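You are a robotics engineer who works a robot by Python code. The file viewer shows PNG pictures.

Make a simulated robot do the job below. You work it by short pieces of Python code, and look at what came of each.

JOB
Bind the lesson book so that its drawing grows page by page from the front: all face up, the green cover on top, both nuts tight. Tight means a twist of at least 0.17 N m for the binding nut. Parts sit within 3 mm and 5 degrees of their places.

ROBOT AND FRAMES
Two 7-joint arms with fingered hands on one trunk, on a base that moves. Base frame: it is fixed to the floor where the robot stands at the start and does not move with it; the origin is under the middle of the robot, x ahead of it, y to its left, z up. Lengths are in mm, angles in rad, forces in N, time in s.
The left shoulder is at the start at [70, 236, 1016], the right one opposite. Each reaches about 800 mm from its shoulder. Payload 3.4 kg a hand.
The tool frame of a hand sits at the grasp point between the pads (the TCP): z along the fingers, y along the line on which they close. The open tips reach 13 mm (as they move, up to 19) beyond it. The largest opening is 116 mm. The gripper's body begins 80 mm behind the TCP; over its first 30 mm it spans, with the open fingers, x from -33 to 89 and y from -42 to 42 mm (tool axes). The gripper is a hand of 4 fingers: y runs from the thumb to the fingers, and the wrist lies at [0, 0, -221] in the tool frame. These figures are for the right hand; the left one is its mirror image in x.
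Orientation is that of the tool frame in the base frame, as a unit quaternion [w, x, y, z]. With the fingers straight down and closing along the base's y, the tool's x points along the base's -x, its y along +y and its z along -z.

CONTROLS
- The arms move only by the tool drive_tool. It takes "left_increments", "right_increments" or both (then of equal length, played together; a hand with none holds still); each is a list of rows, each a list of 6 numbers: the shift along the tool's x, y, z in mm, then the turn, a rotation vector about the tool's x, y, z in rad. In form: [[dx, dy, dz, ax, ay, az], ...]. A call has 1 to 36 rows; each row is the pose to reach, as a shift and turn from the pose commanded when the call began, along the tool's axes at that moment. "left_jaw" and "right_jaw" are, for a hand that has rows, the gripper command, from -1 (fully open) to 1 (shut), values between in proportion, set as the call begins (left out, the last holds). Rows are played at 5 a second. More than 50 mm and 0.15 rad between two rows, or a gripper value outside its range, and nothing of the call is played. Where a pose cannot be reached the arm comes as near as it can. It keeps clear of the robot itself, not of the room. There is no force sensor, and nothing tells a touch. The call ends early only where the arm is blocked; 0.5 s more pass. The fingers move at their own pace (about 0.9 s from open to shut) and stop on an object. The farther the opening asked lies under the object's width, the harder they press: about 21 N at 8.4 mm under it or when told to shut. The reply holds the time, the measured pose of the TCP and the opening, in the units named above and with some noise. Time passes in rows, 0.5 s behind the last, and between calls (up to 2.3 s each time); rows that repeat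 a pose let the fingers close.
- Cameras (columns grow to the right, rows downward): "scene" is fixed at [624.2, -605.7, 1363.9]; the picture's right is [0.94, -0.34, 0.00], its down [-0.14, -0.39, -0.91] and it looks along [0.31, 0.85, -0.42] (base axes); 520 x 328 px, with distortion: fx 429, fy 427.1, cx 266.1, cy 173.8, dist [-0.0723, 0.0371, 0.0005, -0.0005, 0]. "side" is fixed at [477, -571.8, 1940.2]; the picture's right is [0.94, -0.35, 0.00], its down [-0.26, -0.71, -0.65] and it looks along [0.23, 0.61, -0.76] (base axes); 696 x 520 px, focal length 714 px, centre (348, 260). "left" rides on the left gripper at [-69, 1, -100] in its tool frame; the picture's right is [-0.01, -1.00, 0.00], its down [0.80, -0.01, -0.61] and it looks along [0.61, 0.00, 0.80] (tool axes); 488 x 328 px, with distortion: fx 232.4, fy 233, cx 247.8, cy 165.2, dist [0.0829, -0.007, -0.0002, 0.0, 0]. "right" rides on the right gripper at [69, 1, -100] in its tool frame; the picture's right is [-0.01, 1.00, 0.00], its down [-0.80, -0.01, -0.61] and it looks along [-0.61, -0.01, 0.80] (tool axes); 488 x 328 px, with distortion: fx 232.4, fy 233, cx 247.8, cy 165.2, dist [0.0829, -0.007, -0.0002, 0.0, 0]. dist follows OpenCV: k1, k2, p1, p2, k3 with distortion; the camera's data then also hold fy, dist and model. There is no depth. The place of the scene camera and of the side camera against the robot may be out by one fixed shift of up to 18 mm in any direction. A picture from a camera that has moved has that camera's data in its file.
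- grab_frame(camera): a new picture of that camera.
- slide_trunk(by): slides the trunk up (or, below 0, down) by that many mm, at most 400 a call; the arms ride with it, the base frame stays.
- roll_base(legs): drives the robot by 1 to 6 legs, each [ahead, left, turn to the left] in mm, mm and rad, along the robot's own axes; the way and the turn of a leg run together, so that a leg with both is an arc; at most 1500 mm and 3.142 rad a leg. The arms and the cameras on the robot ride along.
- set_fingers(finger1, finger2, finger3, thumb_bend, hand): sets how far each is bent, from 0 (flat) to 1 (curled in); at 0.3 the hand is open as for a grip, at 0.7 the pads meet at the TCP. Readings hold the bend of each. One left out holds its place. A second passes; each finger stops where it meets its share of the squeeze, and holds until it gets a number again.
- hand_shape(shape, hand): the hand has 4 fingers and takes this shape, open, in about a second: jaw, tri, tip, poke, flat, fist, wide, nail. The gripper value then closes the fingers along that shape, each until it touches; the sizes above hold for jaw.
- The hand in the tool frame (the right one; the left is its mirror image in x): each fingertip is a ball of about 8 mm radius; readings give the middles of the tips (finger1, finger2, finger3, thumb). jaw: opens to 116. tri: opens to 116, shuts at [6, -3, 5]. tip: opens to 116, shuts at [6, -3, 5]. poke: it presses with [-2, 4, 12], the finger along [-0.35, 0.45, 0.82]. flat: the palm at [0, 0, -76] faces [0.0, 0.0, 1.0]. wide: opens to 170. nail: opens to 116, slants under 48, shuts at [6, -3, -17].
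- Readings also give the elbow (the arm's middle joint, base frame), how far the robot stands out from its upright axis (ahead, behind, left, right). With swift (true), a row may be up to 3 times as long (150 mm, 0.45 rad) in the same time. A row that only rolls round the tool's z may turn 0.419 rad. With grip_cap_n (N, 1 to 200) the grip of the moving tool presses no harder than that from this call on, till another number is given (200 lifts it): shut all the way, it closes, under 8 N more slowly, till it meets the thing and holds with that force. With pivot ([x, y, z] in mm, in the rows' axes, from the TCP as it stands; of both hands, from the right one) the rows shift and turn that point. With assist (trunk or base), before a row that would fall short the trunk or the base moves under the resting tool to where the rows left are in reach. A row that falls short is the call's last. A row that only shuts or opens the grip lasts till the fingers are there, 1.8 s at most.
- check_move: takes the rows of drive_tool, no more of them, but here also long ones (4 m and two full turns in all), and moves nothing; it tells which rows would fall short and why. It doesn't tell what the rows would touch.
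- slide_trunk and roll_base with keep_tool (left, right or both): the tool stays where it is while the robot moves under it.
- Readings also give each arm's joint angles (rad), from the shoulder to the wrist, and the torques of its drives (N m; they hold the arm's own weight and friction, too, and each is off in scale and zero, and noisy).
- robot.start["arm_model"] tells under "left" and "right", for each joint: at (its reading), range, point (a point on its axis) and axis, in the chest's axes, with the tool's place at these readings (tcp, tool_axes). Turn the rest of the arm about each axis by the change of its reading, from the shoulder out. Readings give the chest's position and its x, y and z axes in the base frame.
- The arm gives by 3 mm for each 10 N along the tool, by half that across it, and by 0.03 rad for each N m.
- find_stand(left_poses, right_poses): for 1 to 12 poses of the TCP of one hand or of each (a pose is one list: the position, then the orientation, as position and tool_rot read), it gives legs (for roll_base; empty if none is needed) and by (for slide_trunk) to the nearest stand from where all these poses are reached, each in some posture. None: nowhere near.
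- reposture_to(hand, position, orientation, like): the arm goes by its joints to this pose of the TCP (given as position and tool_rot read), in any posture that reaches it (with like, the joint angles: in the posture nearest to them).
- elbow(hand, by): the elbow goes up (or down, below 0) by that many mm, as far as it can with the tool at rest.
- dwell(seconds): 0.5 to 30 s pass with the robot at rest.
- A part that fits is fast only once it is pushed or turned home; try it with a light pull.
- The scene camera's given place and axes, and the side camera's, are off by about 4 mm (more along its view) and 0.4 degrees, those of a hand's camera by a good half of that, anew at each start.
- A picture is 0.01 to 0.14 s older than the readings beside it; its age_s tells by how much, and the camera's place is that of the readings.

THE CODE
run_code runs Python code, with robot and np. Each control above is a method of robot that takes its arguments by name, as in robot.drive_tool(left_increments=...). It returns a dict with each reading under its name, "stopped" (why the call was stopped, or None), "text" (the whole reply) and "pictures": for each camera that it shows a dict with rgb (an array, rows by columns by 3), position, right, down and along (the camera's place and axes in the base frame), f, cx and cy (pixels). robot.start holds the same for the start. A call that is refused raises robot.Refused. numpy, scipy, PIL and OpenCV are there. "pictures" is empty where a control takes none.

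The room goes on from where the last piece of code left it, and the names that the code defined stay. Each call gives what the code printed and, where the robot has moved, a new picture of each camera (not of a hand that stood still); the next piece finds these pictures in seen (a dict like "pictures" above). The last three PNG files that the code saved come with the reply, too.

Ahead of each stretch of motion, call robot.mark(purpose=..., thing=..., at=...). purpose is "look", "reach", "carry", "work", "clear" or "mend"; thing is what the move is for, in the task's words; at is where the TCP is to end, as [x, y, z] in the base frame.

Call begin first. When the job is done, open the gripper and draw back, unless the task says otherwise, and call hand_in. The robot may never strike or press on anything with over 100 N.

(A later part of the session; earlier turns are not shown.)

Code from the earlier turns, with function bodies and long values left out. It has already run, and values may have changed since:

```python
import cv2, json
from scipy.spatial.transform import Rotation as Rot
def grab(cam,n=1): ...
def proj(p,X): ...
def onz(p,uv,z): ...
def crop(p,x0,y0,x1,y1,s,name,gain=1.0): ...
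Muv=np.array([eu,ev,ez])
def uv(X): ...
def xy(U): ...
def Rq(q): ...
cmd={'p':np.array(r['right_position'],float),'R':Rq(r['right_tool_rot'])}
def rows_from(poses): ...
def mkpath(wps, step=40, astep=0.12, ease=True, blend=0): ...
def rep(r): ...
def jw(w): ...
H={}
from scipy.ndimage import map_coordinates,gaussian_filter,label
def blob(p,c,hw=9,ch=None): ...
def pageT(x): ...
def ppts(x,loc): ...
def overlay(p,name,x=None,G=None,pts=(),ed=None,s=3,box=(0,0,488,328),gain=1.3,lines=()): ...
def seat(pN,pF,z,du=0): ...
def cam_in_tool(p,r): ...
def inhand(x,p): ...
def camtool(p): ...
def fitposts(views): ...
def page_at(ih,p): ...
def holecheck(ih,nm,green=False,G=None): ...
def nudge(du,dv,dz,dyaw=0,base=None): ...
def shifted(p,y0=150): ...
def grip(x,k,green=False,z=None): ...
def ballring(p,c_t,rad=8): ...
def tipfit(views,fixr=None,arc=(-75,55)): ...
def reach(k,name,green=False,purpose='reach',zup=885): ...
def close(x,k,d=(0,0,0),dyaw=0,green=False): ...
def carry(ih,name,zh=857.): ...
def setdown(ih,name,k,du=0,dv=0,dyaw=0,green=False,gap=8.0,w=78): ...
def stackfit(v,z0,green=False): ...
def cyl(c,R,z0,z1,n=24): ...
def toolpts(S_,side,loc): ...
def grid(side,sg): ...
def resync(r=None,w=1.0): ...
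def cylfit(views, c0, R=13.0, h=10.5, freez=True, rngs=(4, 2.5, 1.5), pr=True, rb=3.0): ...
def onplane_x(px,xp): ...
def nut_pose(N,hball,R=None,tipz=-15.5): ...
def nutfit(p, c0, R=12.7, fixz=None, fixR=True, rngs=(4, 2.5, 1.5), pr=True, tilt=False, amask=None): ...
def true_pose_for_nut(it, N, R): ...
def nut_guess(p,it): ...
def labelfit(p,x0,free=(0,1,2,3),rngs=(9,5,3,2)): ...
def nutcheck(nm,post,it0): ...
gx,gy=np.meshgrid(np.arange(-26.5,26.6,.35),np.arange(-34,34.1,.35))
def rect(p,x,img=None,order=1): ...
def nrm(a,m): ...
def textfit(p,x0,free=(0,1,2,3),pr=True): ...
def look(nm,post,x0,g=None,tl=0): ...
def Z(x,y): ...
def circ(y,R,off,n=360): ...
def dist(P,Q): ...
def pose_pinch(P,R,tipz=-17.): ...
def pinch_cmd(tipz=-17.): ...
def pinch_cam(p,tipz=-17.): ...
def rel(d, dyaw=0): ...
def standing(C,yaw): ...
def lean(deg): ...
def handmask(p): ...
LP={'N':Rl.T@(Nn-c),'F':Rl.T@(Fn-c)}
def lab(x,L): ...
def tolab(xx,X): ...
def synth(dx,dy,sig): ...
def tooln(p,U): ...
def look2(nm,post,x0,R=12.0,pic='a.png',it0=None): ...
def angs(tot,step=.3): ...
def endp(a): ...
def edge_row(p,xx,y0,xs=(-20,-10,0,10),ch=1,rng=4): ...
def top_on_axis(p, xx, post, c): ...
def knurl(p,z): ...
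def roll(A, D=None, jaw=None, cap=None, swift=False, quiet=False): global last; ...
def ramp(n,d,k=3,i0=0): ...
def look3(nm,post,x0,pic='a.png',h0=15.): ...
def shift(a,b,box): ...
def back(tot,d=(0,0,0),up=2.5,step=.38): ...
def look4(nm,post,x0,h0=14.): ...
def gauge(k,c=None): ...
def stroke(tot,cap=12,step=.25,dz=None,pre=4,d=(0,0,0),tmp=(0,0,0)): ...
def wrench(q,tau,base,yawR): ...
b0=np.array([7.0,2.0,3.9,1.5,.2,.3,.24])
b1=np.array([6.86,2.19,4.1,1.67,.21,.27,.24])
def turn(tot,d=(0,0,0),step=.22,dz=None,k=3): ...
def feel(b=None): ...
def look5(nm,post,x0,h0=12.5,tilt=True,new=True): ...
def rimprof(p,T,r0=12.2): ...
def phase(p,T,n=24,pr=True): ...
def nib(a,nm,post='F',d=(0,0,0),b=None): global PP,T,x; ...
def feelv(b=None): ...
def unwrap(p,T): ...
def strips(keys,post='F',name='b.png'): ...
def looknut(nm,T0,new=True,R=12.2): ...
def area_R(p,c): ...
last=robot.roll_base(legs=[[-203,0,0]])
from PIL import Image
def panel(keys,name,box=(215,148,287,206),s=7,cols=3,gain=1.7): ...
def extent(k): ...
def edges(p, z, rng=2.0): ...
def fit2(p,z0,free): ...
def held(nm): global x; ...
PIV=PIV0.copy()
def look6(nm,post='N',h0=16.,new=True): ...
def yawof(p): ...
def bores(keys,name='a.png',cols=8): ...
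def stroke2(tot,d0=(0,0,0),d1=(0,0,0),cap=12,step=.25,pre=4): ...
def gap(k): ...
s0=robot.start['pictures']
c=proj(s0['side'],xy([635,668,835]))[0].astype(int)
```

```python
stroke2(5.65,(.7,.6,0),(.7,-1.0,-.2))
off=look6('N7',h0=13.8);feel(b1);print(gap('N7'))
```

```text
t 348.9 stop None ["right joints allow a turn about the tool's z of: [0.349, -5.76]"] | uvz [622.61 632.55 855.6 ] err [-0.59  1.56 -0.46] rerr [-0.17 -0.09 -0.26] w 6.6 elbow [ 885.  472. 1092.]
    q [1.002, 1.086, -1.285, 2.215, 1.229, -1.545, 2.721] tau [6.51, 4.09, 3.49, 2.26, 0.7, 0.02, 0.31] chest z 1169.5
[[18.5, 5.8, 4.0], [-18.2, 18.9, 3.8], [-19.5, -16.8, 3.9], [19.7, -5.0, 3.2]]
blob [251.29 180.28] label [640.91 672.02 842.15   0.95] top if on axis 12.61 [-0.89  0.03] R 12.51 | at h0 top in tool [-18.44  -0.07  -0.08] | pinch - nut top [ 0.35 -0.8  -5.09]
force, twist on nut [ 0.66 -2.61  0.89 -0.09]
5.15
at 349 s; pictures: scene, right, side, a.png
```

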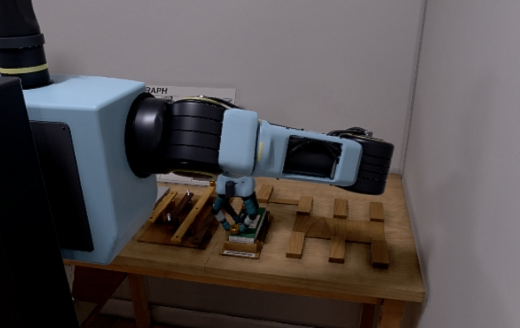

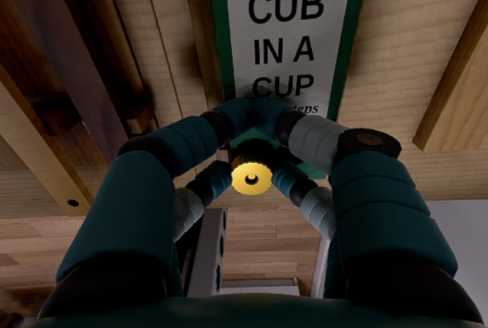

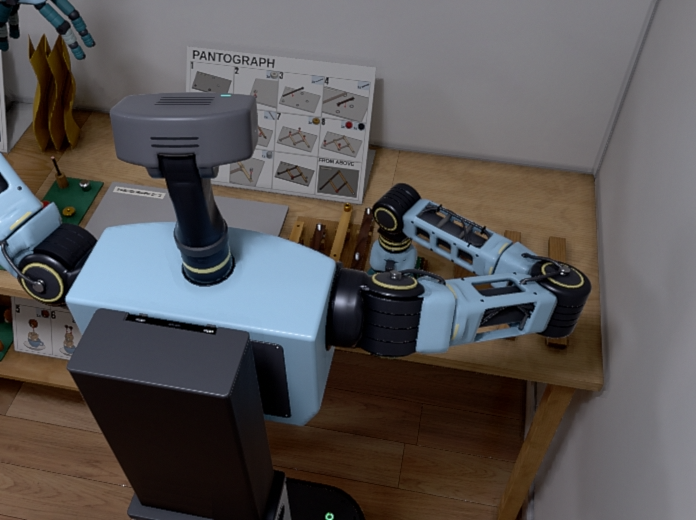

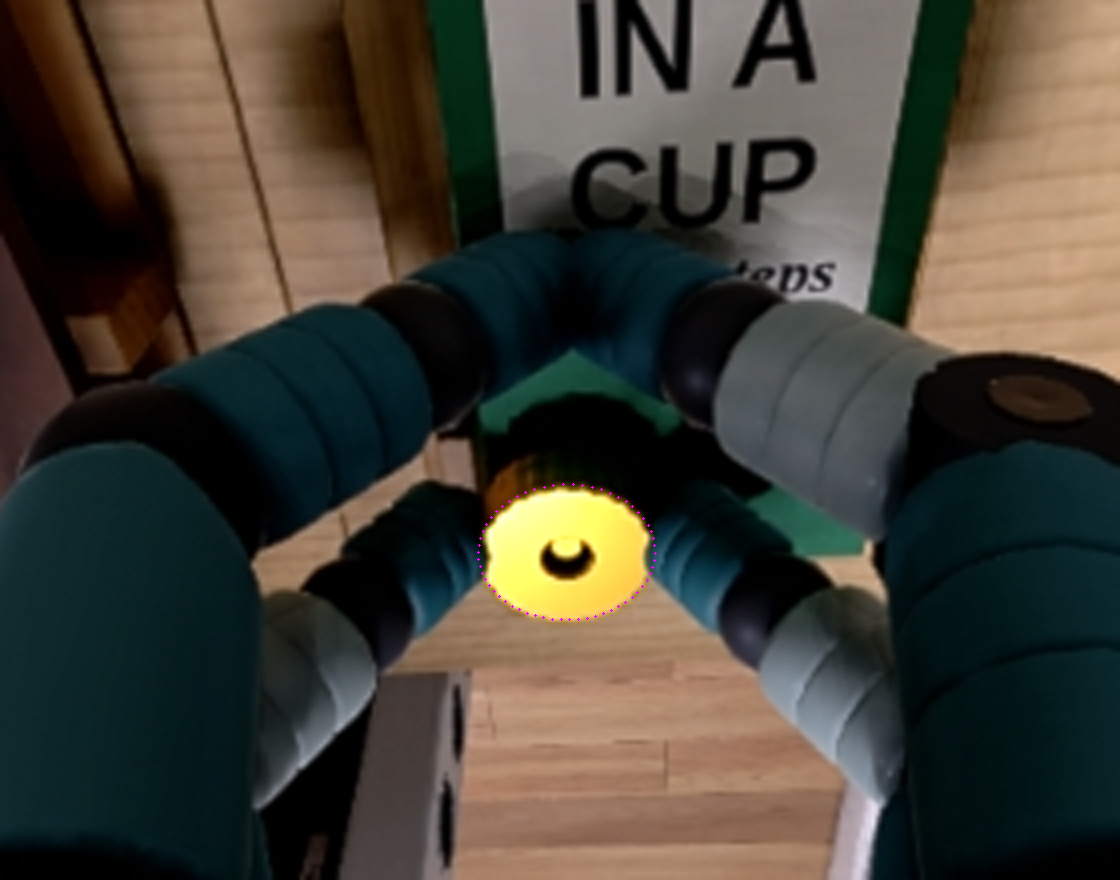

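```python
cl=dict(p=np.array(last['left_position'],float),R=Rq(last['left_tool_rot']))
print(uv(cl['p']),Muv@cl['R'])
def LR(t,yaw=0):
    s,c=np.sin(np.radians(t)),np.cos(np.radians(t));R=np.array([[-c,0,-s],[0,1,0],[s,0,-c]]).T
    return Muv.T@Rot.from_euler('z',np.radians(yaw)).as_matrix()@R
def Lpose(U,R): return xy(U)-R@np.array([19,0,4.]),R     # U: midpoint of the two lower fingertips
def lrows(poses): return [[float(a) for a in np.r_[cl['R'].T@(p-cl['p']),Rot.from_matrix(cl['R'].T@R).as_rotvec()]] for p,R in poses]
def lpath(wps,**kw):
    sv=dict(cmd);cmd.update(cl)
    try: return mkpath([(uv(p),R) for p,R in wps],**kw)
    finally: cmd.update(sv)
for t in (30,40,50):
    R=LR(t);ps=lpath([Lpose([590,712,950],R),Lpose([644,702,875],R),Lpose([644,702,843],R)],step=45,astep=.13,blend=30)
    r=robot.check_move(left_increments=lrows(ps));print(t,len(ps),r['text'][:700])
```

```text
[  20.87  679.16 1289.4 ] [[ 0.02 -1.    0.  ]
 [-1.   -0.02 -0.  ]
 [ 0.   -0.   -1.  ]]
30 19 every row is in reach
left fingertips at the last pose, as now bent (base frame): [[981.0, 292.0, 862.0], [953.0, 310.0, 843.0], [884.0, 198.0, 843.0], [911.0, 180.0, 862.0]]
40 19 every row is in reach
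left fingertips at the last pose, as now bent (base frame): [[978.0, 294.0, 868.0], [953.0, 310.0, 843.0], [884.0, 198.0, 843.0], [908.0, 182.0, 867.0]]
50 19 every row is in reach
left fingertips at the last pose, as now bent (base frame): [[974.0, 297.0, 872.0], [954.0, 310.0, 843.0], [884.0, 198.0, 843.0], [904.0, 185.0, 872.0]]
at 351 s; pictures: scene, side
```

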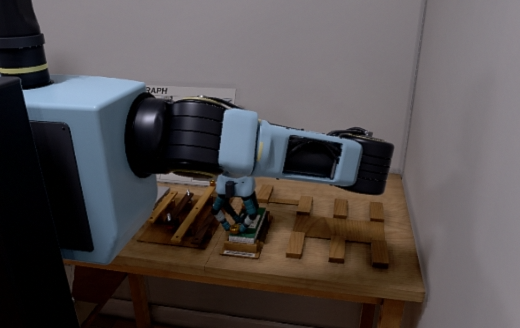

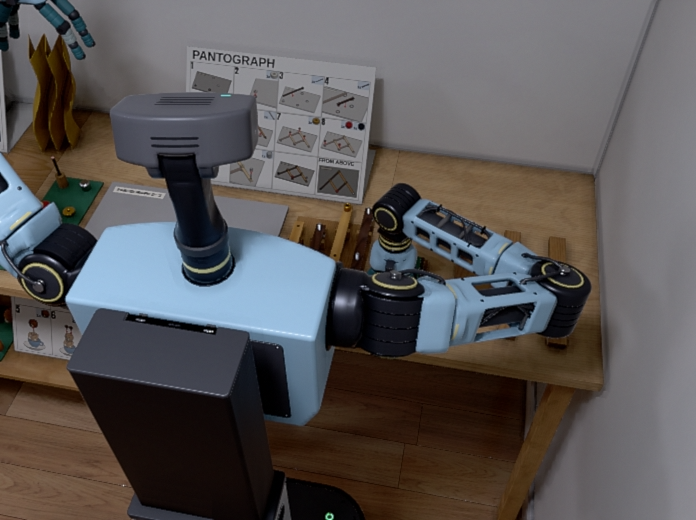

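```python
back(5.65,(0,1.3,0.1),up=2.5)
off=look6('N8',h0=13.7);print(gap('N8'))
```

```text
t 355.9 stop None ["right joints allow a turn about the tool's z of: [5.934, 0.0]"] | uvz [634.05 628.38 855.9 ] err [-0.54 -0.08 -0.23] rerr [-0.4   0.   -0.07] w 35.6 elbow [ 892.  471. 1132.]
    q [1.29, 1.15, -1.593, 2.229, 1.309, -1.419, -2.929] tau [8.05, 2.23, 4.31, 1.6, 0.15, 0.35, 0.13] chest z 1170.4
[[19.0, 26.4, 5.1], [-18.6, 26.2, 5.1], [-18.5, -26.0, 4.7], [19.2, -26.2, 5.7]]
blob [250.95 180.11] label [639.4  669.68 842.81   0.71] top if on axis 13.13 [-0.57  0.45] R 12.69 | at h0 top in tool [-19.04  -0.03   0.64] | pinch - nut top [ 0.11 -0.39 -4.36]
5.25
at 356 s; pictures: scene, right, side, a.png
```

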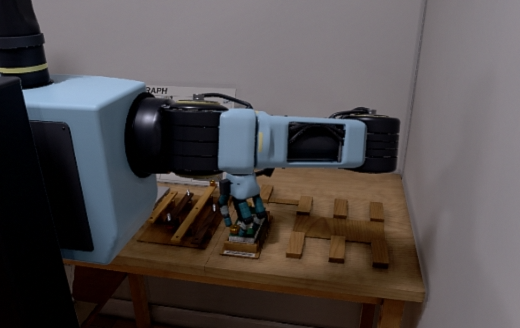

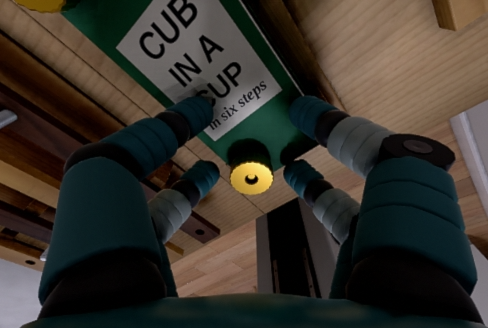

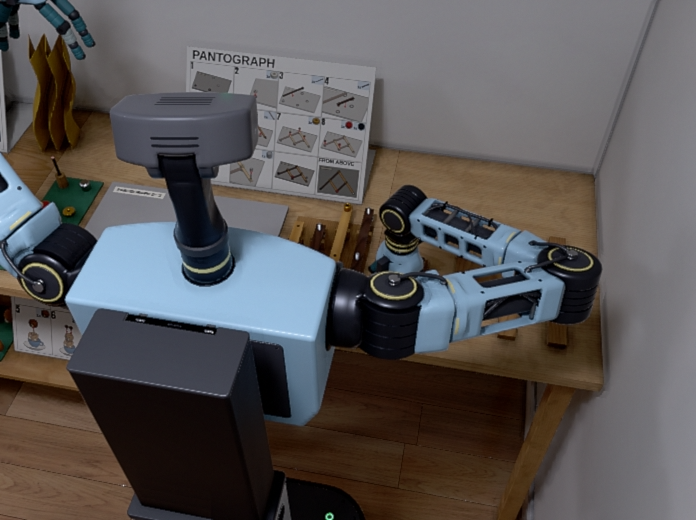

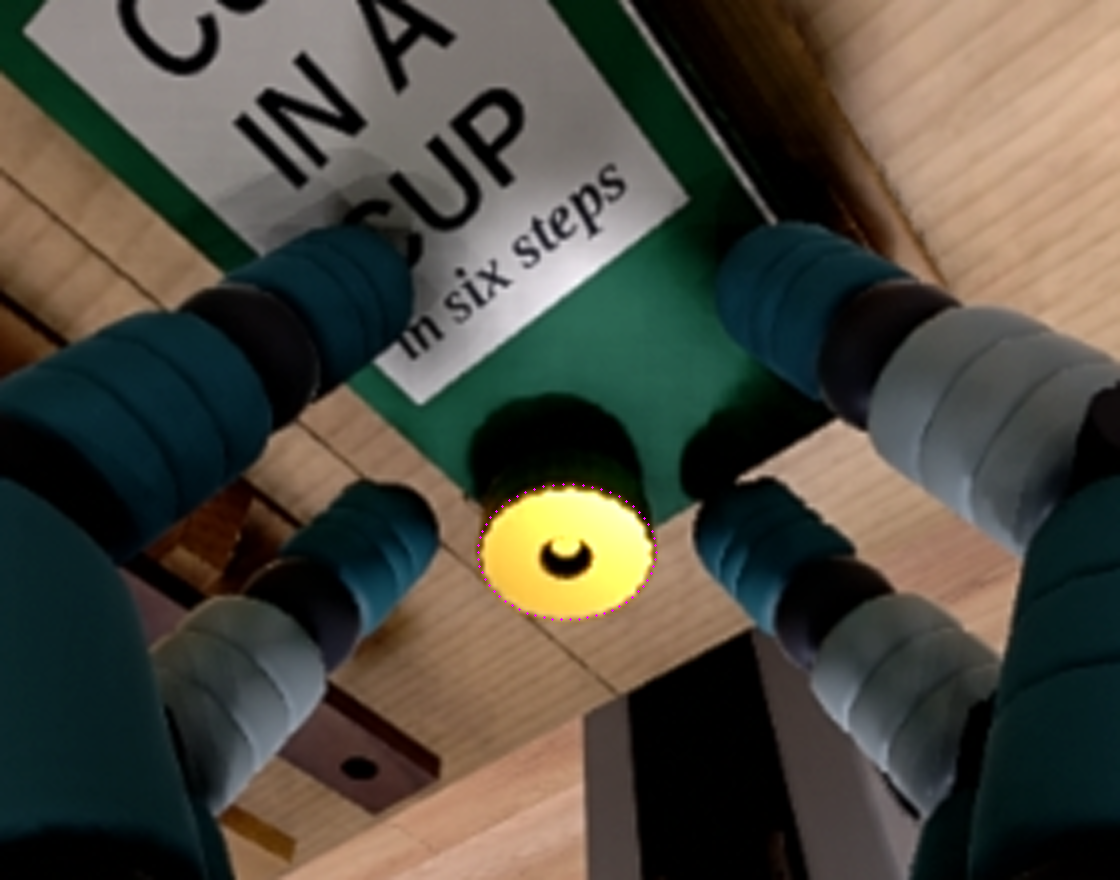

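```python
stroke2(2.46,(0,.2,-.3),(0,-.3,-.3),step=.22)
off=look6('N9',h0=13.6);feel(b0);print(gap('N9'));bores(['G33','G34','G44','G49','N7','N8','N9'],'b.png',7)
```

```text
t 361.8 stop None ["right joints allow a turn about the tool's z of: [3.316, -2.618]"] | uvz [621.07 587.84 856.2 ] err [-2.75 -5.56  0.84] rerr [-0.41  0.17 -0.  ] w 2.1 elbow [ 895.  460. 1120.]
    q [1.157, 1.176, -1.511, 2.363, 1.236, -1.457, -0.368] tau [10.71, 3.98, 7.24, -2.21, -2.67, 0.55, 0.4] chest z 1170.4
[[18.6, 5.5, 3.9], [-18.5, 14.8, 2.8], [-19.7, -9.5, 0.9], [19.1, -1.4, 3.4]]
blob [242.23 181.23] label [632.4  668.3  835.46   1.01] top if on axis 14.69 [ 5.76 -0.22] R 10.87 | at h0 top in tool [-26.89  -4.49   6.96] | pinch - nut top [-4.68 -7.7   2.  ]
force, twist on nut [ 3.65 13.5  -0.18 -0.08]
5.7
at 362 s; pictures: scene, right, side, a.png, b.png
```

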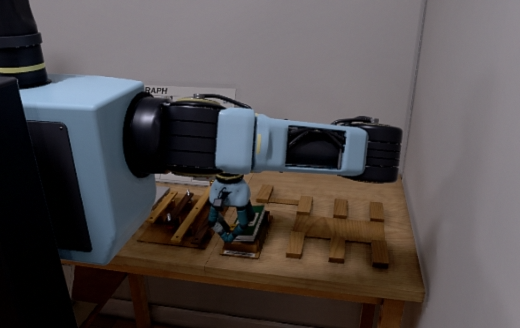

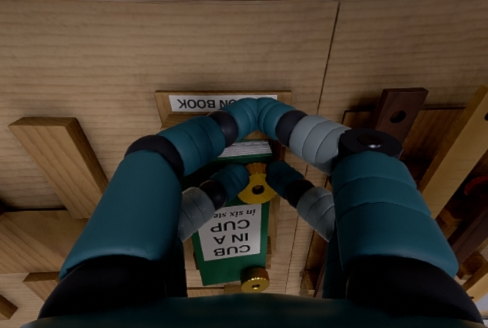

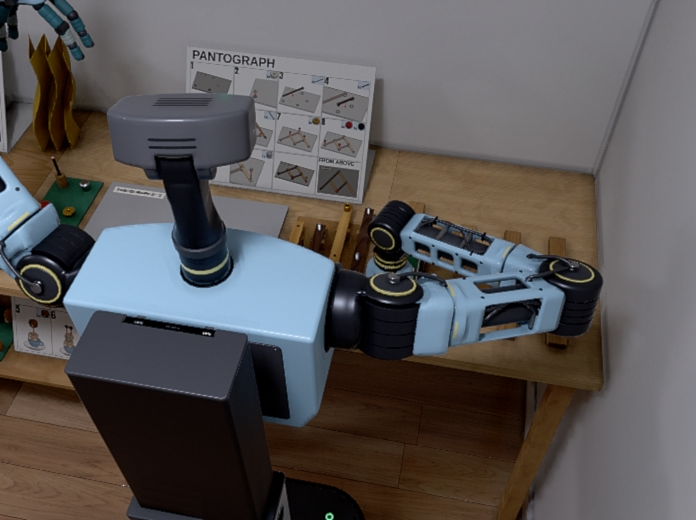

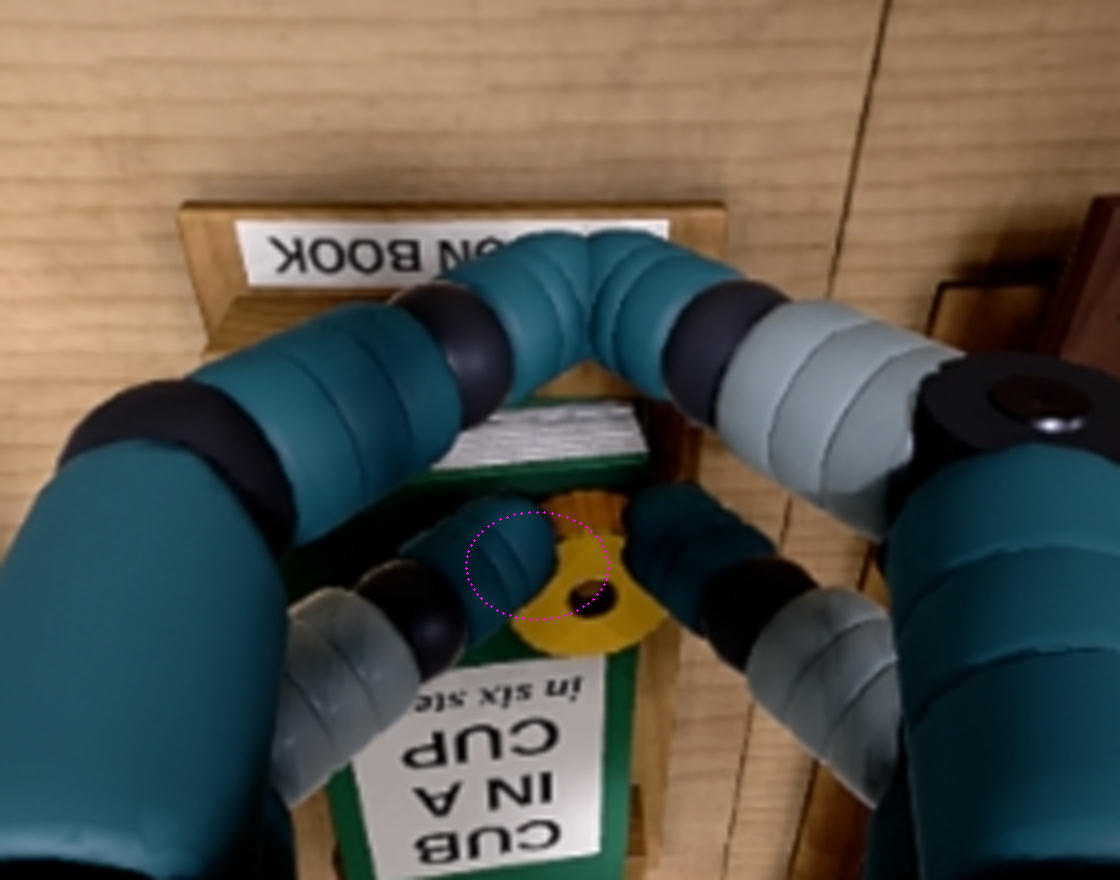

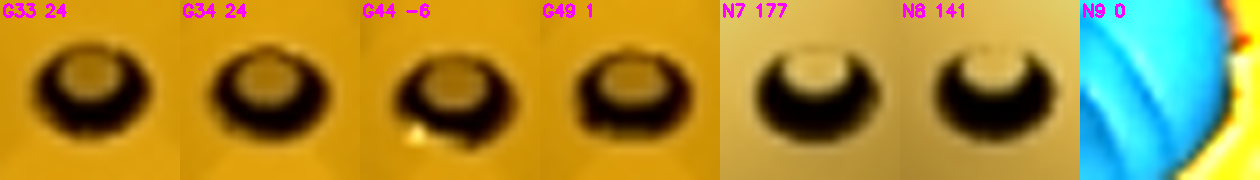

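```python
p=H['N9']
for x0 in ([636,668,843,.6,0,0],[634,668,846,.6,0,-7],[632,668,848,.6,0,-12]):
    xx,PP=textfit(p,x0,free=(0,1,2,3,4,5));print(PP)
ps_=H['N9s']=grab('scene',6)
A=[np.clip(q['rgbf'][180:265,205:285]*1.6,0,255).astype(np.uint8) for q in (H['G53s'],ps_)]
Image.fromarray(np.hstack(A)).resize((1440,765),Image.LANCZOS).save('b.png')
crop(p,195,130,305,300,6,'a.png',1.8)
```

```text
text fit [632.7  668.12 845.67   0.8    0.    -8.1 ] res 0.051 seen 0.83
{'N': array([614.84, 610.63, 854.79]), 'F': array([613.52, 724.19, 854.61])}
text fit [632.7  668.12 845.67   0.8    0.01  -8.1 ] res 0.050 seen 0.83
{'N': array([614.84, 610.63, 854.79]), 'F': array([613.52, 724.19, 854.61])}
text fit [632.7  668.12 845.68   0.8   -0.    -8.1 ] res 0.051 seen 0.83
{'N': array([614.85, 610.62, 854.8 ]), 'F': array([613.51, 724.18, 854.61])}
at 362 s; pictures: b.png, a.png
```

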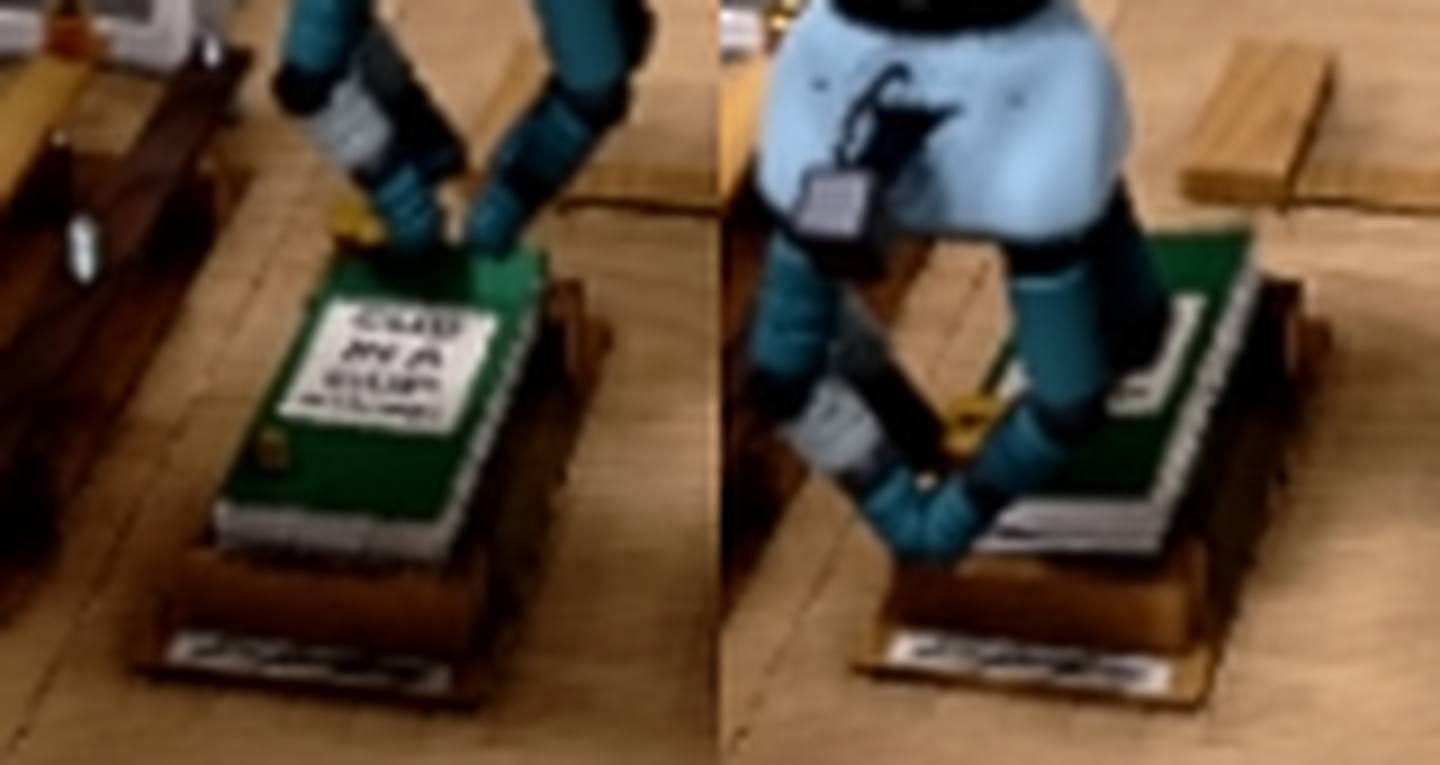

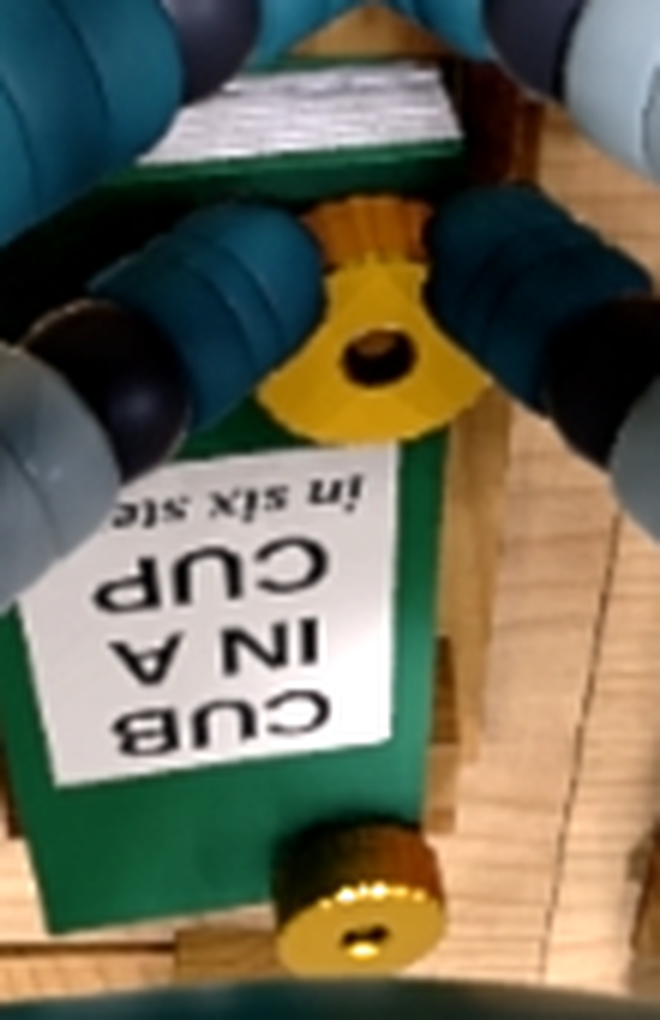

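```python
robot.mark(purpose='mend',thing='lesson book',at=[float(v) for v in cmd['p']])
roll([0,0,0,0],[(-.5,-3.5,0),(-.5,-3.5,0),(-.5,-2,0),(-1,-1,0)],jaw=jw(38))
off=look6('N10',h0=13.3);feel(b0);print(gap('N10'))
xx,PP=textfit(H['N10'],[636,668,843,.6,0,0],free=(0,1,2,3,4,5));bores(['G33','G34','G44','G49','N7','N8','N10'],'b.png',7)
```

```text
t 363.1 stop None ["right joints allow a turn about the tool's z of: [3.316, -2.618]"] | uvz [621.55 592.15 855.9 ] err [-1.27 -0.24  0.54] rerr [-0.17 -0.09 -0.16] w 39.0 elbow [ 894.  461. 1121.]
    q [1.159, 1.176, -1.508, 2.36, 1.232, -1.459, -0.365] tau [6.59, 3.81, 3.36, 1.39, 0.15, 0.26, 0.14] chest z 1169.7
[[19.6, 27.0, 4.8], [-19.0, 27.1, 4.3], [-18.7, -26.5, 4.7], [18.2, -26.9, 4.1]]
blob [252.11 182.56] label [636.24 668.62 841.89   0.71] top if on axis 14.15 [-0.72 -0.01] R 12.50 | at h0 top in tool [-21.26   0.35   0.07] | pinch - nut top [ 0.07 -2.01 -4.93]
force, twist on nut [ 0.74  0.26 -1.85  0.11]
9.2
text fit [636.24 668.57 841.94   0.69  -0.05  -0.06] res 0.051 seen 0.93
at 363 s; pictures: scene, right, side, a.png, b.png
```

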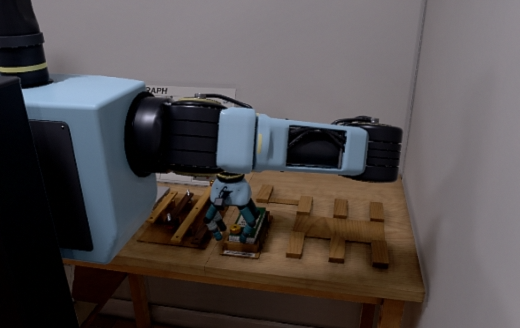

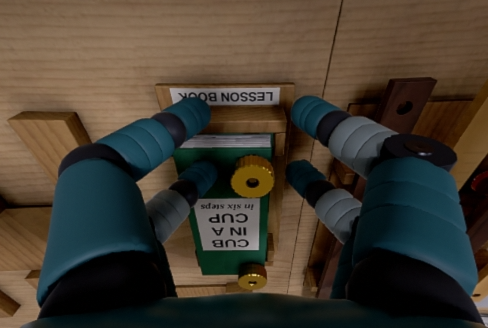

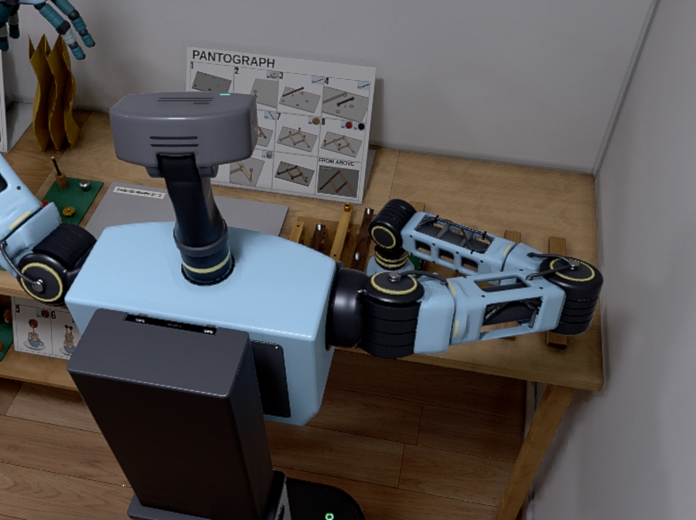

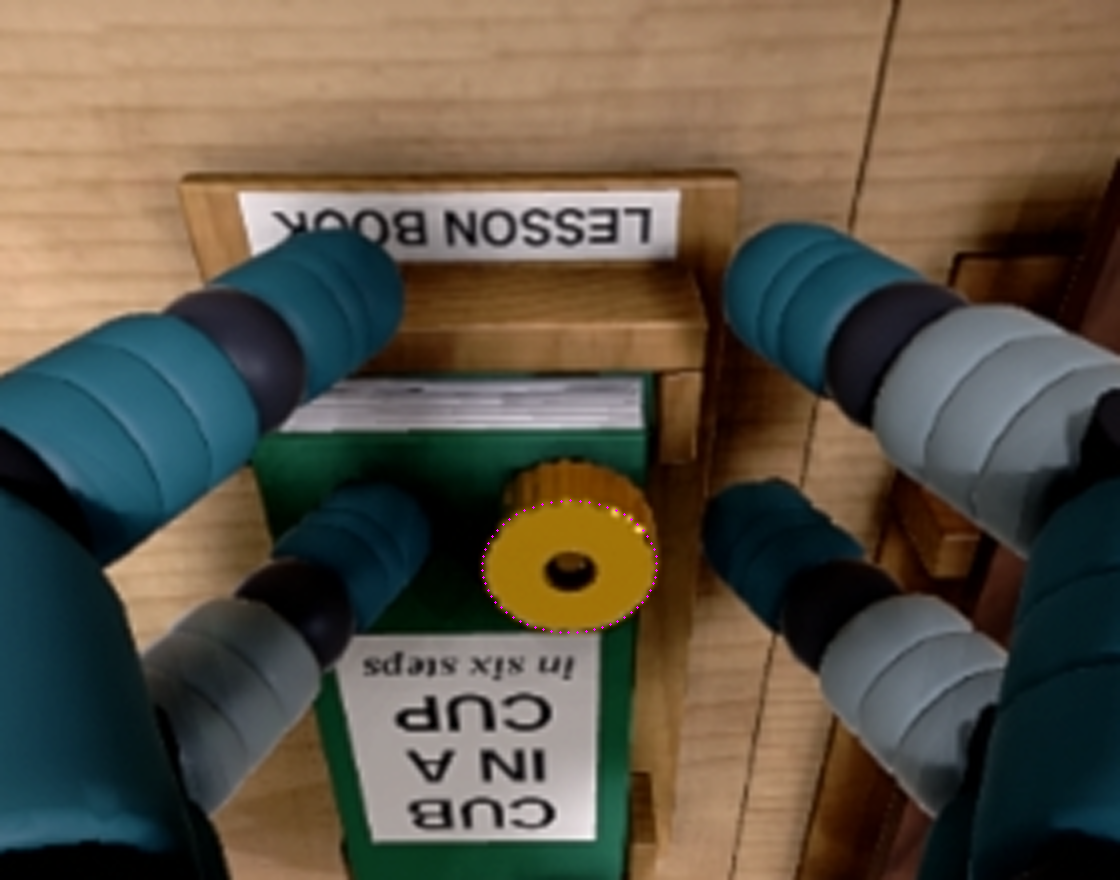

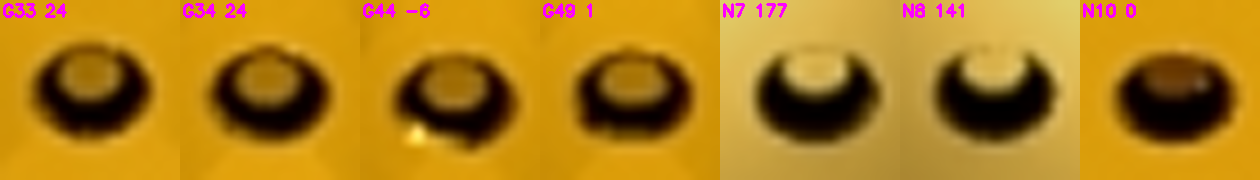

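```python
p=H['N10']=grab('right',16)
crop(p,165,120,290,205,11,'a.png',1.7)
crop(p,225,255,280,300,12,'b.png',2.0)
ps_=H['N10s']=grab('scene',16);crop(ps_,210,200,275,260,16,'c.png',1.7)
```

```text
at 363 s; pictures: a.png, b.png, c.png
```

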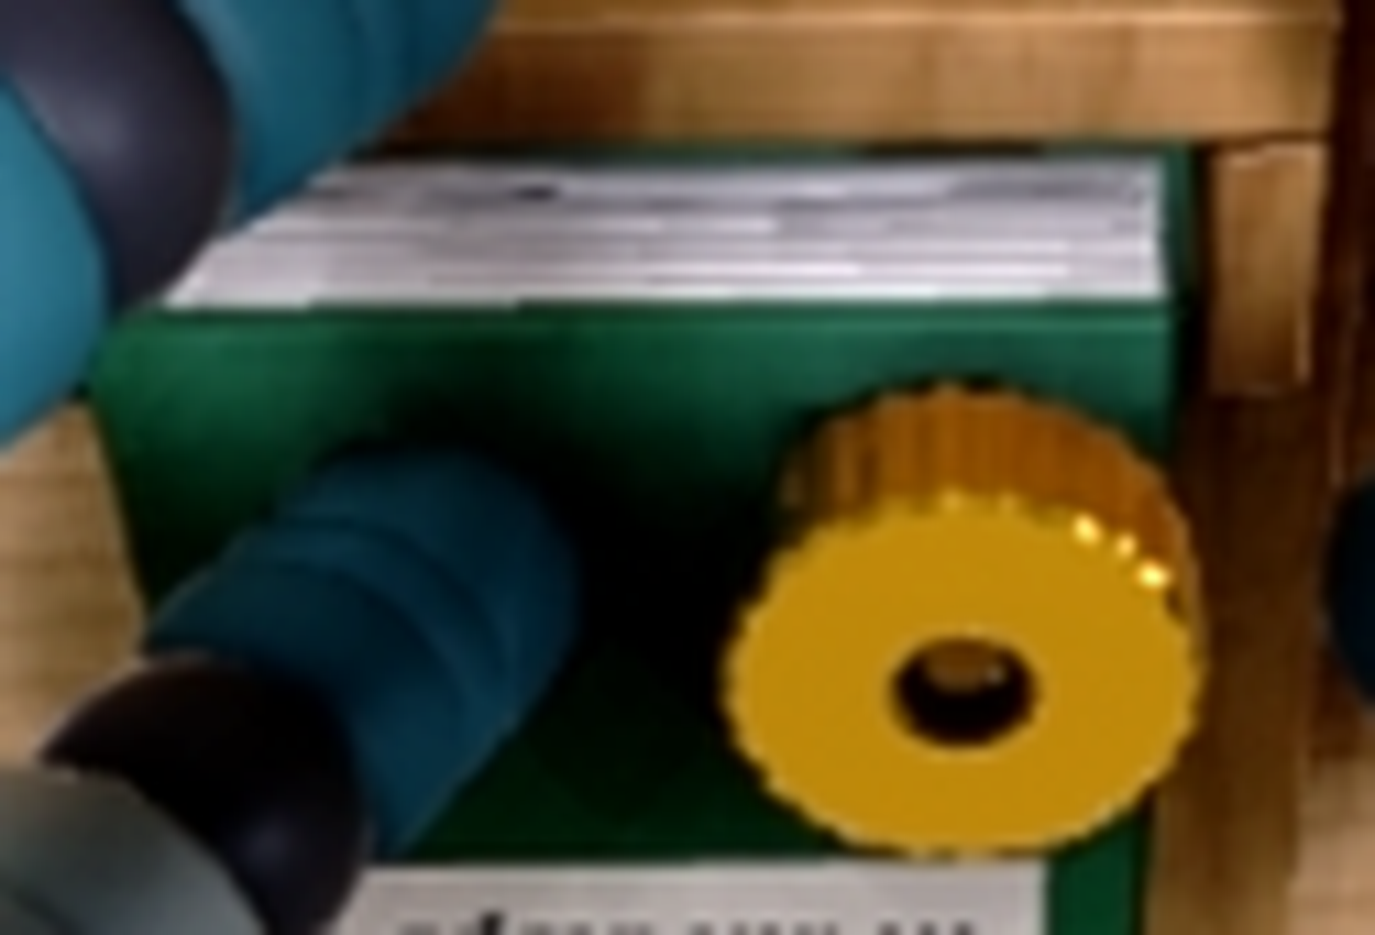

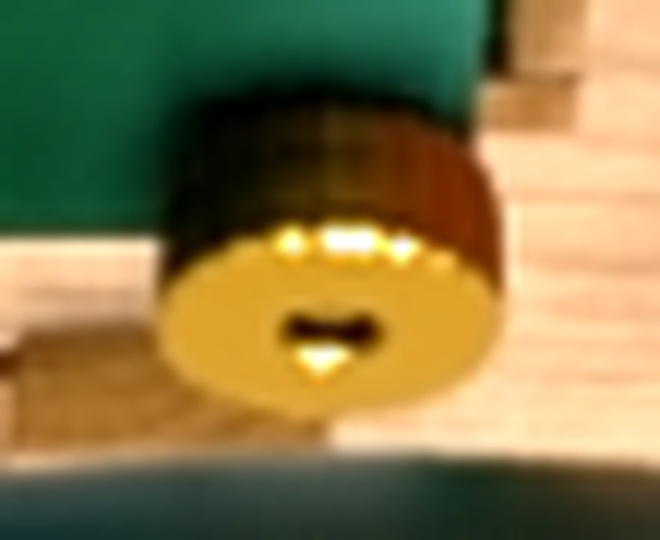

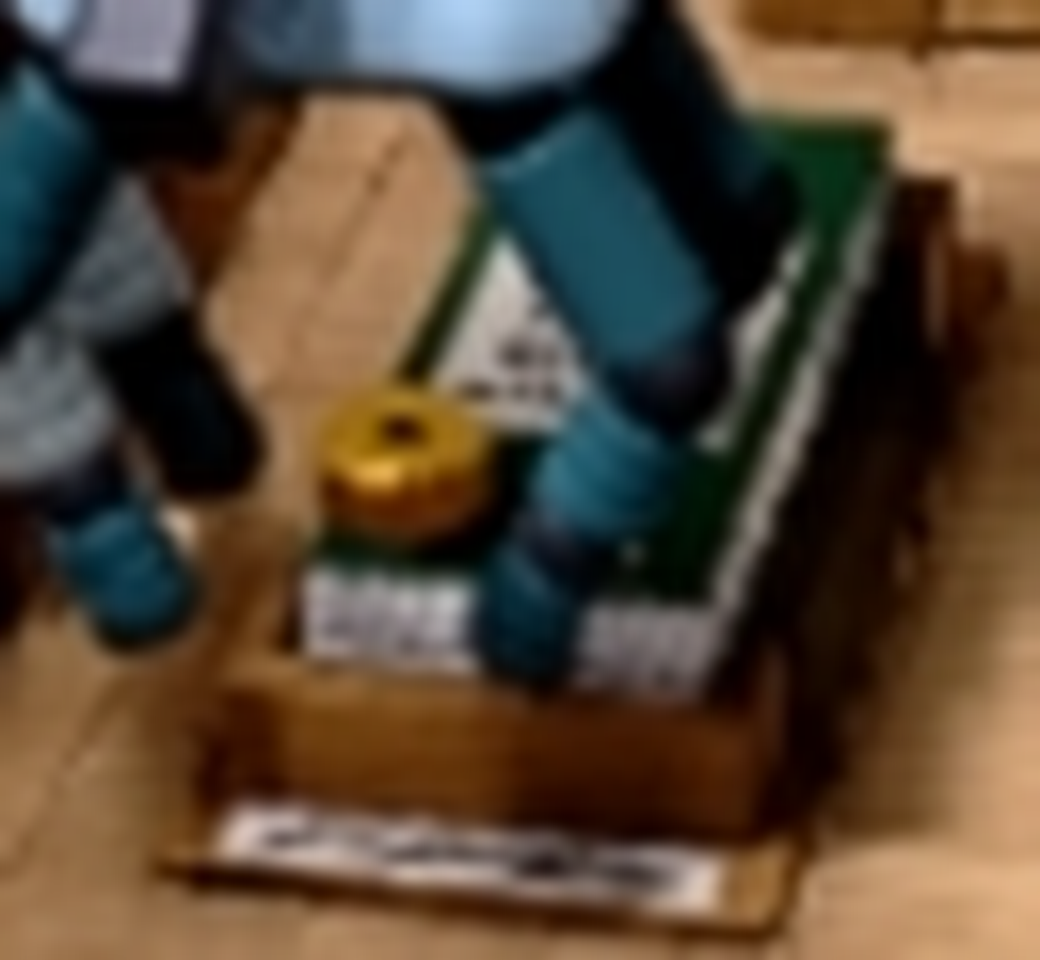

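```python
def rayL(k,post,c0,h0=13.3):
    p=H[k];c=blob(p,c0,12,ch=1)[0]
    t,R=camtool(p);zt=nut_guess(p,[-19.3,0,0 if c0[1]<200 else -20])[2];n0=uv(onz(p,c[None],zt)[0])
    xx,_=textfit(p,[n0[0]-LP[post][0],n0[1]-LP[post][1],n0[2]-h0,.6,0,0],pr=False)
    z,it,M=nutfit(p,uv(onz(p,c[None],xx[2]+h0)[0]),R=12.2,fixz=xx[2]+h0,fixR=False,rngs=(4,2.5,1.5),pr=False)
    c_,Rl=pageT(xx);o=Rl.T@(p['position']-c_);d=Rl.T@(xy(z[:3])-p['position']);return o,d/np.linalg.norm(d),xx
def tri(keys,post):
    A=np.zeros((3,3));b=np.zeros(3);rs=[]
    for k,c0 in keys:
        o,d,xx=rayL(k,post,c0);P=np.eye(3)-np.outer(d,d);A+=P;b+=P@o;rs.append((k,o,d,xx))
    X=np.linalg.solve(A,b);print(post,X,[(k,round(float(np.linalg.norm((np.eye(3)-np.outer(d,d))@(X-o))),2),round(xx[2],1)) for k,o,d,xx in rs])
tri([('N7',(251,180)),('N8',(251,180)),('N10',(252,182))],'N')
tri([('N7',(251,180)),('N10',(252,182))],'N')
for ks_ in ([('G27',(252,212)),('G28',(252,212)),('G49',(252,179))],[('G28',(252,212)),('G33',(252,180)),('G44',(252,180))]):
    try: tri(ks_,'F')
    except Exception as e: print(e)
for k in ['G17','G19','G20','G21','G22','G23','G24','G25','G26','G27','G28','G29','G30']:
    try: print(k,round(yawof(H[k])),gauge(k),end=' | ')
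    except Exception as e: print(k,'err')
ims=[]
for k in ['G17','G19','G20','G21','G22','G23','G24','G25','G26','G27','G28','G29']:
    p=H[k];c=blob(p,(252,212),12,ch=1)[0].round().astype(int)
    a=p['rgbf'][c[1]-11:c[1]+9,c[0]-10:c[0]+10];a=np.clip(a*220/np.percentile(a[...,0],80),0,255).astype(np.uint8)
    a=cv2.resize(a,None,fx=11,fy=11,interpolation=cv2.INTER_CUBIC);cv2.putText(a,'%s %d'%(k,yawof(p)),(2,16),0,.55,(255,0,255),2);ims.append(a)
Image.fromarray(np.vstack([np.hstack(ims[:6]),np.hstack(ims[6:])])).save('a.png')
```

```text
N [-17.9  -56.65  13.33] [('N7', 0.18, np.float64(842.1)), ('N8', 0.23, np.float64(842.8)), ('N10', 0.1, np.float64(841.9))]
N [-18.   -56.59  13.41] [('N7', 0.07, np.float64(842.1)), ('N10', 0.07, np.float64(841.9))]
F [-17.12  57.53  13.12] [('G27', 0.71, np.float64(843.1)), ('G28', 0.57, np.float64(842.3)), ('G49', 1.2, np.float64(842.6))]
F [-16.83  57.37  13.22] [('G28', 0.81, np.float64(842.3)), ('G33', 0.25, np.float64(842.3)), ('G44', 0.62, np.float64(842.1))]
G17 -177 10.4 | G19 143 10.3 | G20 176 9.85 | G21 143 9.7 | G22 177 7.85 | G23 144 7.6 | G24 177 6.3 | G25 143 6.25 | G26 -17 6.3 | G27 176 5.05 | G28 144 4.8 | G29 22 14.05 | G30 23 14.25 |
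at 363 s; pictures: a.png
```

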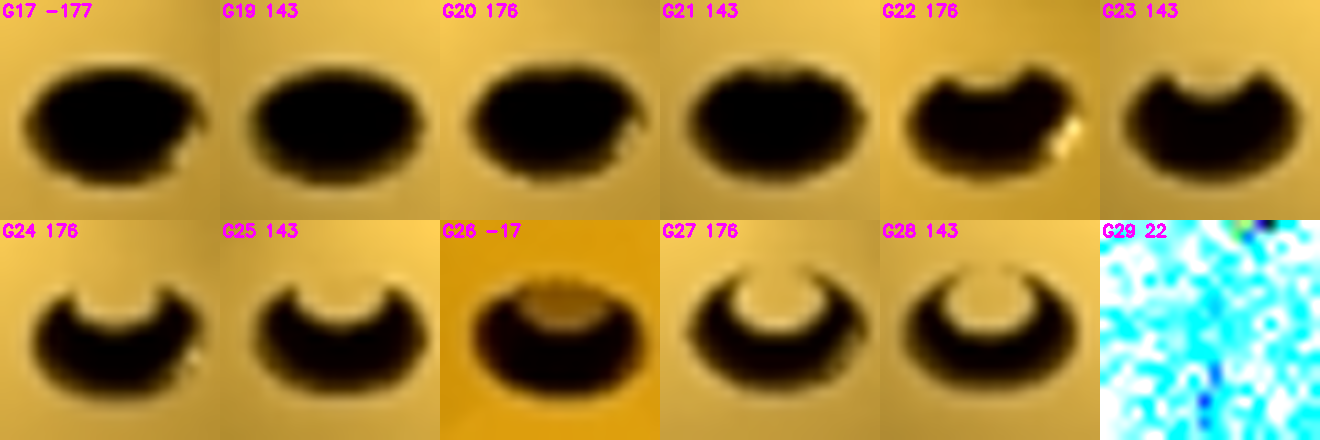

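```python
def both(pl,pr_=None,ljaw=None,rjaw=None,cap=None,quiet=False):
    global last
    a={}
    if pl is not None:a['left_increments']=lrows(pl)
    if pr_ is not None:a['right_increments']=rows_from(pr_)
    if ljaw is not None:a['left_jaw']=float(ljaw)
    if rjaw is not None:a['right_jaw']=float(rjaw)
    if cap is not None:a['grip_cap_n']=cap
    last=robot.drive_tool(**a)
    if pl is not None:cl['p'],cl['R']=pl[-1][0].copy(),pl[-1][1].copy()
    if pr_ is not None:cmd['p'],cmd['R']=pr_[-1][0].copy(),pr_[-1][1].copy()
    if not quiet:rep(last);lrep()
def lrep(r=None):
    r=r or last;R=Rq(r['left_tool_rot']);P=np.array(r['left_position']);t=np.array(r['left_fingertips'])
    print('LEFT tcp',uv(P),'err',uv(P)-uv(cl['p']),'rerr',np.degrees(Muv@Rot.from_matrix(R@cl['R'].T).as_rotvec()),'low tips',uv(P+R@t[1]),uv(P+R@t[2]),'elbow',uv(r['left_elbow']).round(),'\n    q',r['left_joint angles'],'tau',r['left_joint torques'],t.tolist())
def about(a,d=(0,0,0)):
    c=cmd['p']+cmd['R']@PIV+xy(d);R=cmd['R']@Rot.from_euler('z',a).as_matrix();return c-R@PIV,R
RL=LR(40,-12)
pl=lpath([Lpose([585,725,960],RL),Lpose([644,700,880],RL)],step=45,astep=.13,blend=40)
n=len(pl);f=np.clip((np.arange(n)-(n-7))/5,0,1);pr_=[about(-.38*t,np.array([0.3,1.5,0])*t) for t in f]
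print(n,robot.check_move(left_increments=lrows(pl),right_increments=rows_from(pr_))['text'][:200])
robot.mark(purpose='reach',thing='lesson book',at=[float(v) for v in pl[-1][0]])
both(pl,pr_,ljaw=1)
```

```text
18 every row is in reach
left fingertips at the last pose, as now bent (base frame): [[984.0, 279.0, 905.0], [963.0, 299.0, 880.0], [872.0, 204.0, 880.0], [893.0, 184.0, 904.0]]
right fingertips at the l
t 368.2 stop None ["left joints allow a turn about the tool's z of: [0.524, -4.014]", "right joints allow a turn about the tool's z of: [3.84, -2.269]"] | uvz [632.75 594.43 854.9 ] err [ 2.53 -1.13 -0.45] rerr [ 0.02 -0.27  0.32] w 39.0 elbow [ 898.  453. 1124.]
    q [1.173, 1.201, -1.522, 2.356, 1.234, -1.449, -0.777] tau [5.61, 3.22, 3.65, 1.18, 0.0, 0.39, 0.19] chest z 1171.7
LEFT tcp [653.47 695.82 896.6 ] err [-2.25 -1.69  1.32] rerr [-0.09 -0.01 -0.04] low tips [642.82 702.67 881.16] [640.71 694.02 881.48] elbow [ 251.  593. 1148.] 
    q [1.517, -0.169, -1.873, 1.054, -0.929, 0.754, -2.45] tau [12.54, 0.25, 6.07, -0.8, 0.28, -0.32, -0.03] [[-18.6, 6.9, 4.7], [19.0, 4.5, 4.2], [19.0, -4.4, 3.8], [-19.1, -2.2, 3.7]]
at 368 s; pictures: scene, right, left, side
```

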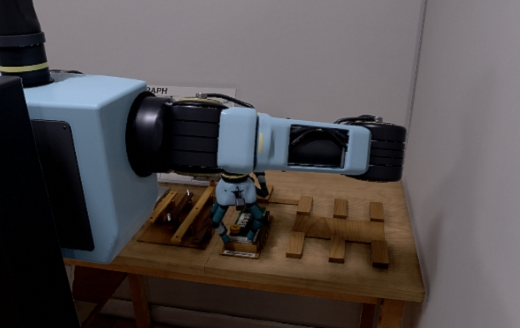

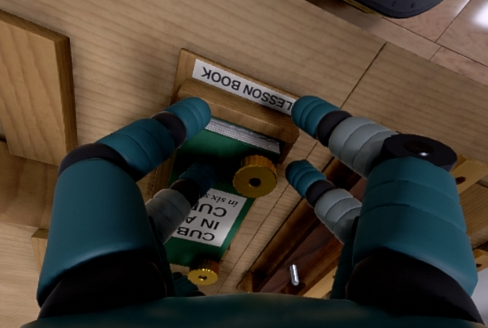

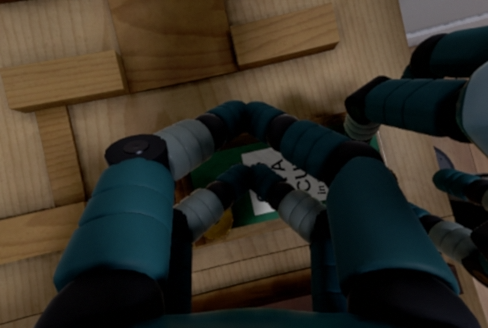

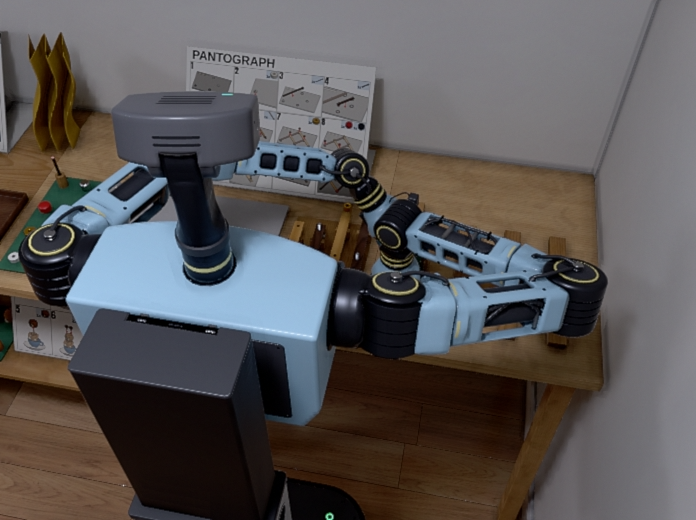

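```python
pL=H['L0']=grab('left',8);off=look6('N11',h0=13.2)
xb=np.array([636.2,668.6,842.2,.7,0,0])
R=Rq(last['left_tool_rot']);P=np.array(last['left_position']);t=np.array(last['left_fingertips'])
pts=[P+R@a for a in t]
an=np.linspace(0,2*np.pi,40)
pts+=[xy(lab(xb,np.array([-17+12.2*np.cos(a),57.3+12.2*np.sin(a),13.1]))) for a in an]
print(gx.min(),gx.max(),gy.min(),gy.max())
pts+=[xy(lab(xb,np.array([a,b,0.]))) for a in np.arange(-28,29,4) for b in (-70.5,70.5)]+[xy(lab(xb,np.array([a,b,0.]))) for b in np.arange(-70,71,4) for a in (-28,28)]
overlay(pL,'b.png',pts=pts,s=4,box=(140,70,460,270),gain=2.2)
```

```text
blob [254.59 181.69] label [637.   668.86 841.52   1.15] top if on axis 13.87 [-0.61 -0.26] R 12.72 | at h0 top in tool [-21.19   1.7    0.6 ] | pinch - nut top [ 2.06 -1.23 -4.4 ]
-26.5 26.350000000000215 -34.0 33.900000000000276
at 368 s; pictures: a.png, b.png
```

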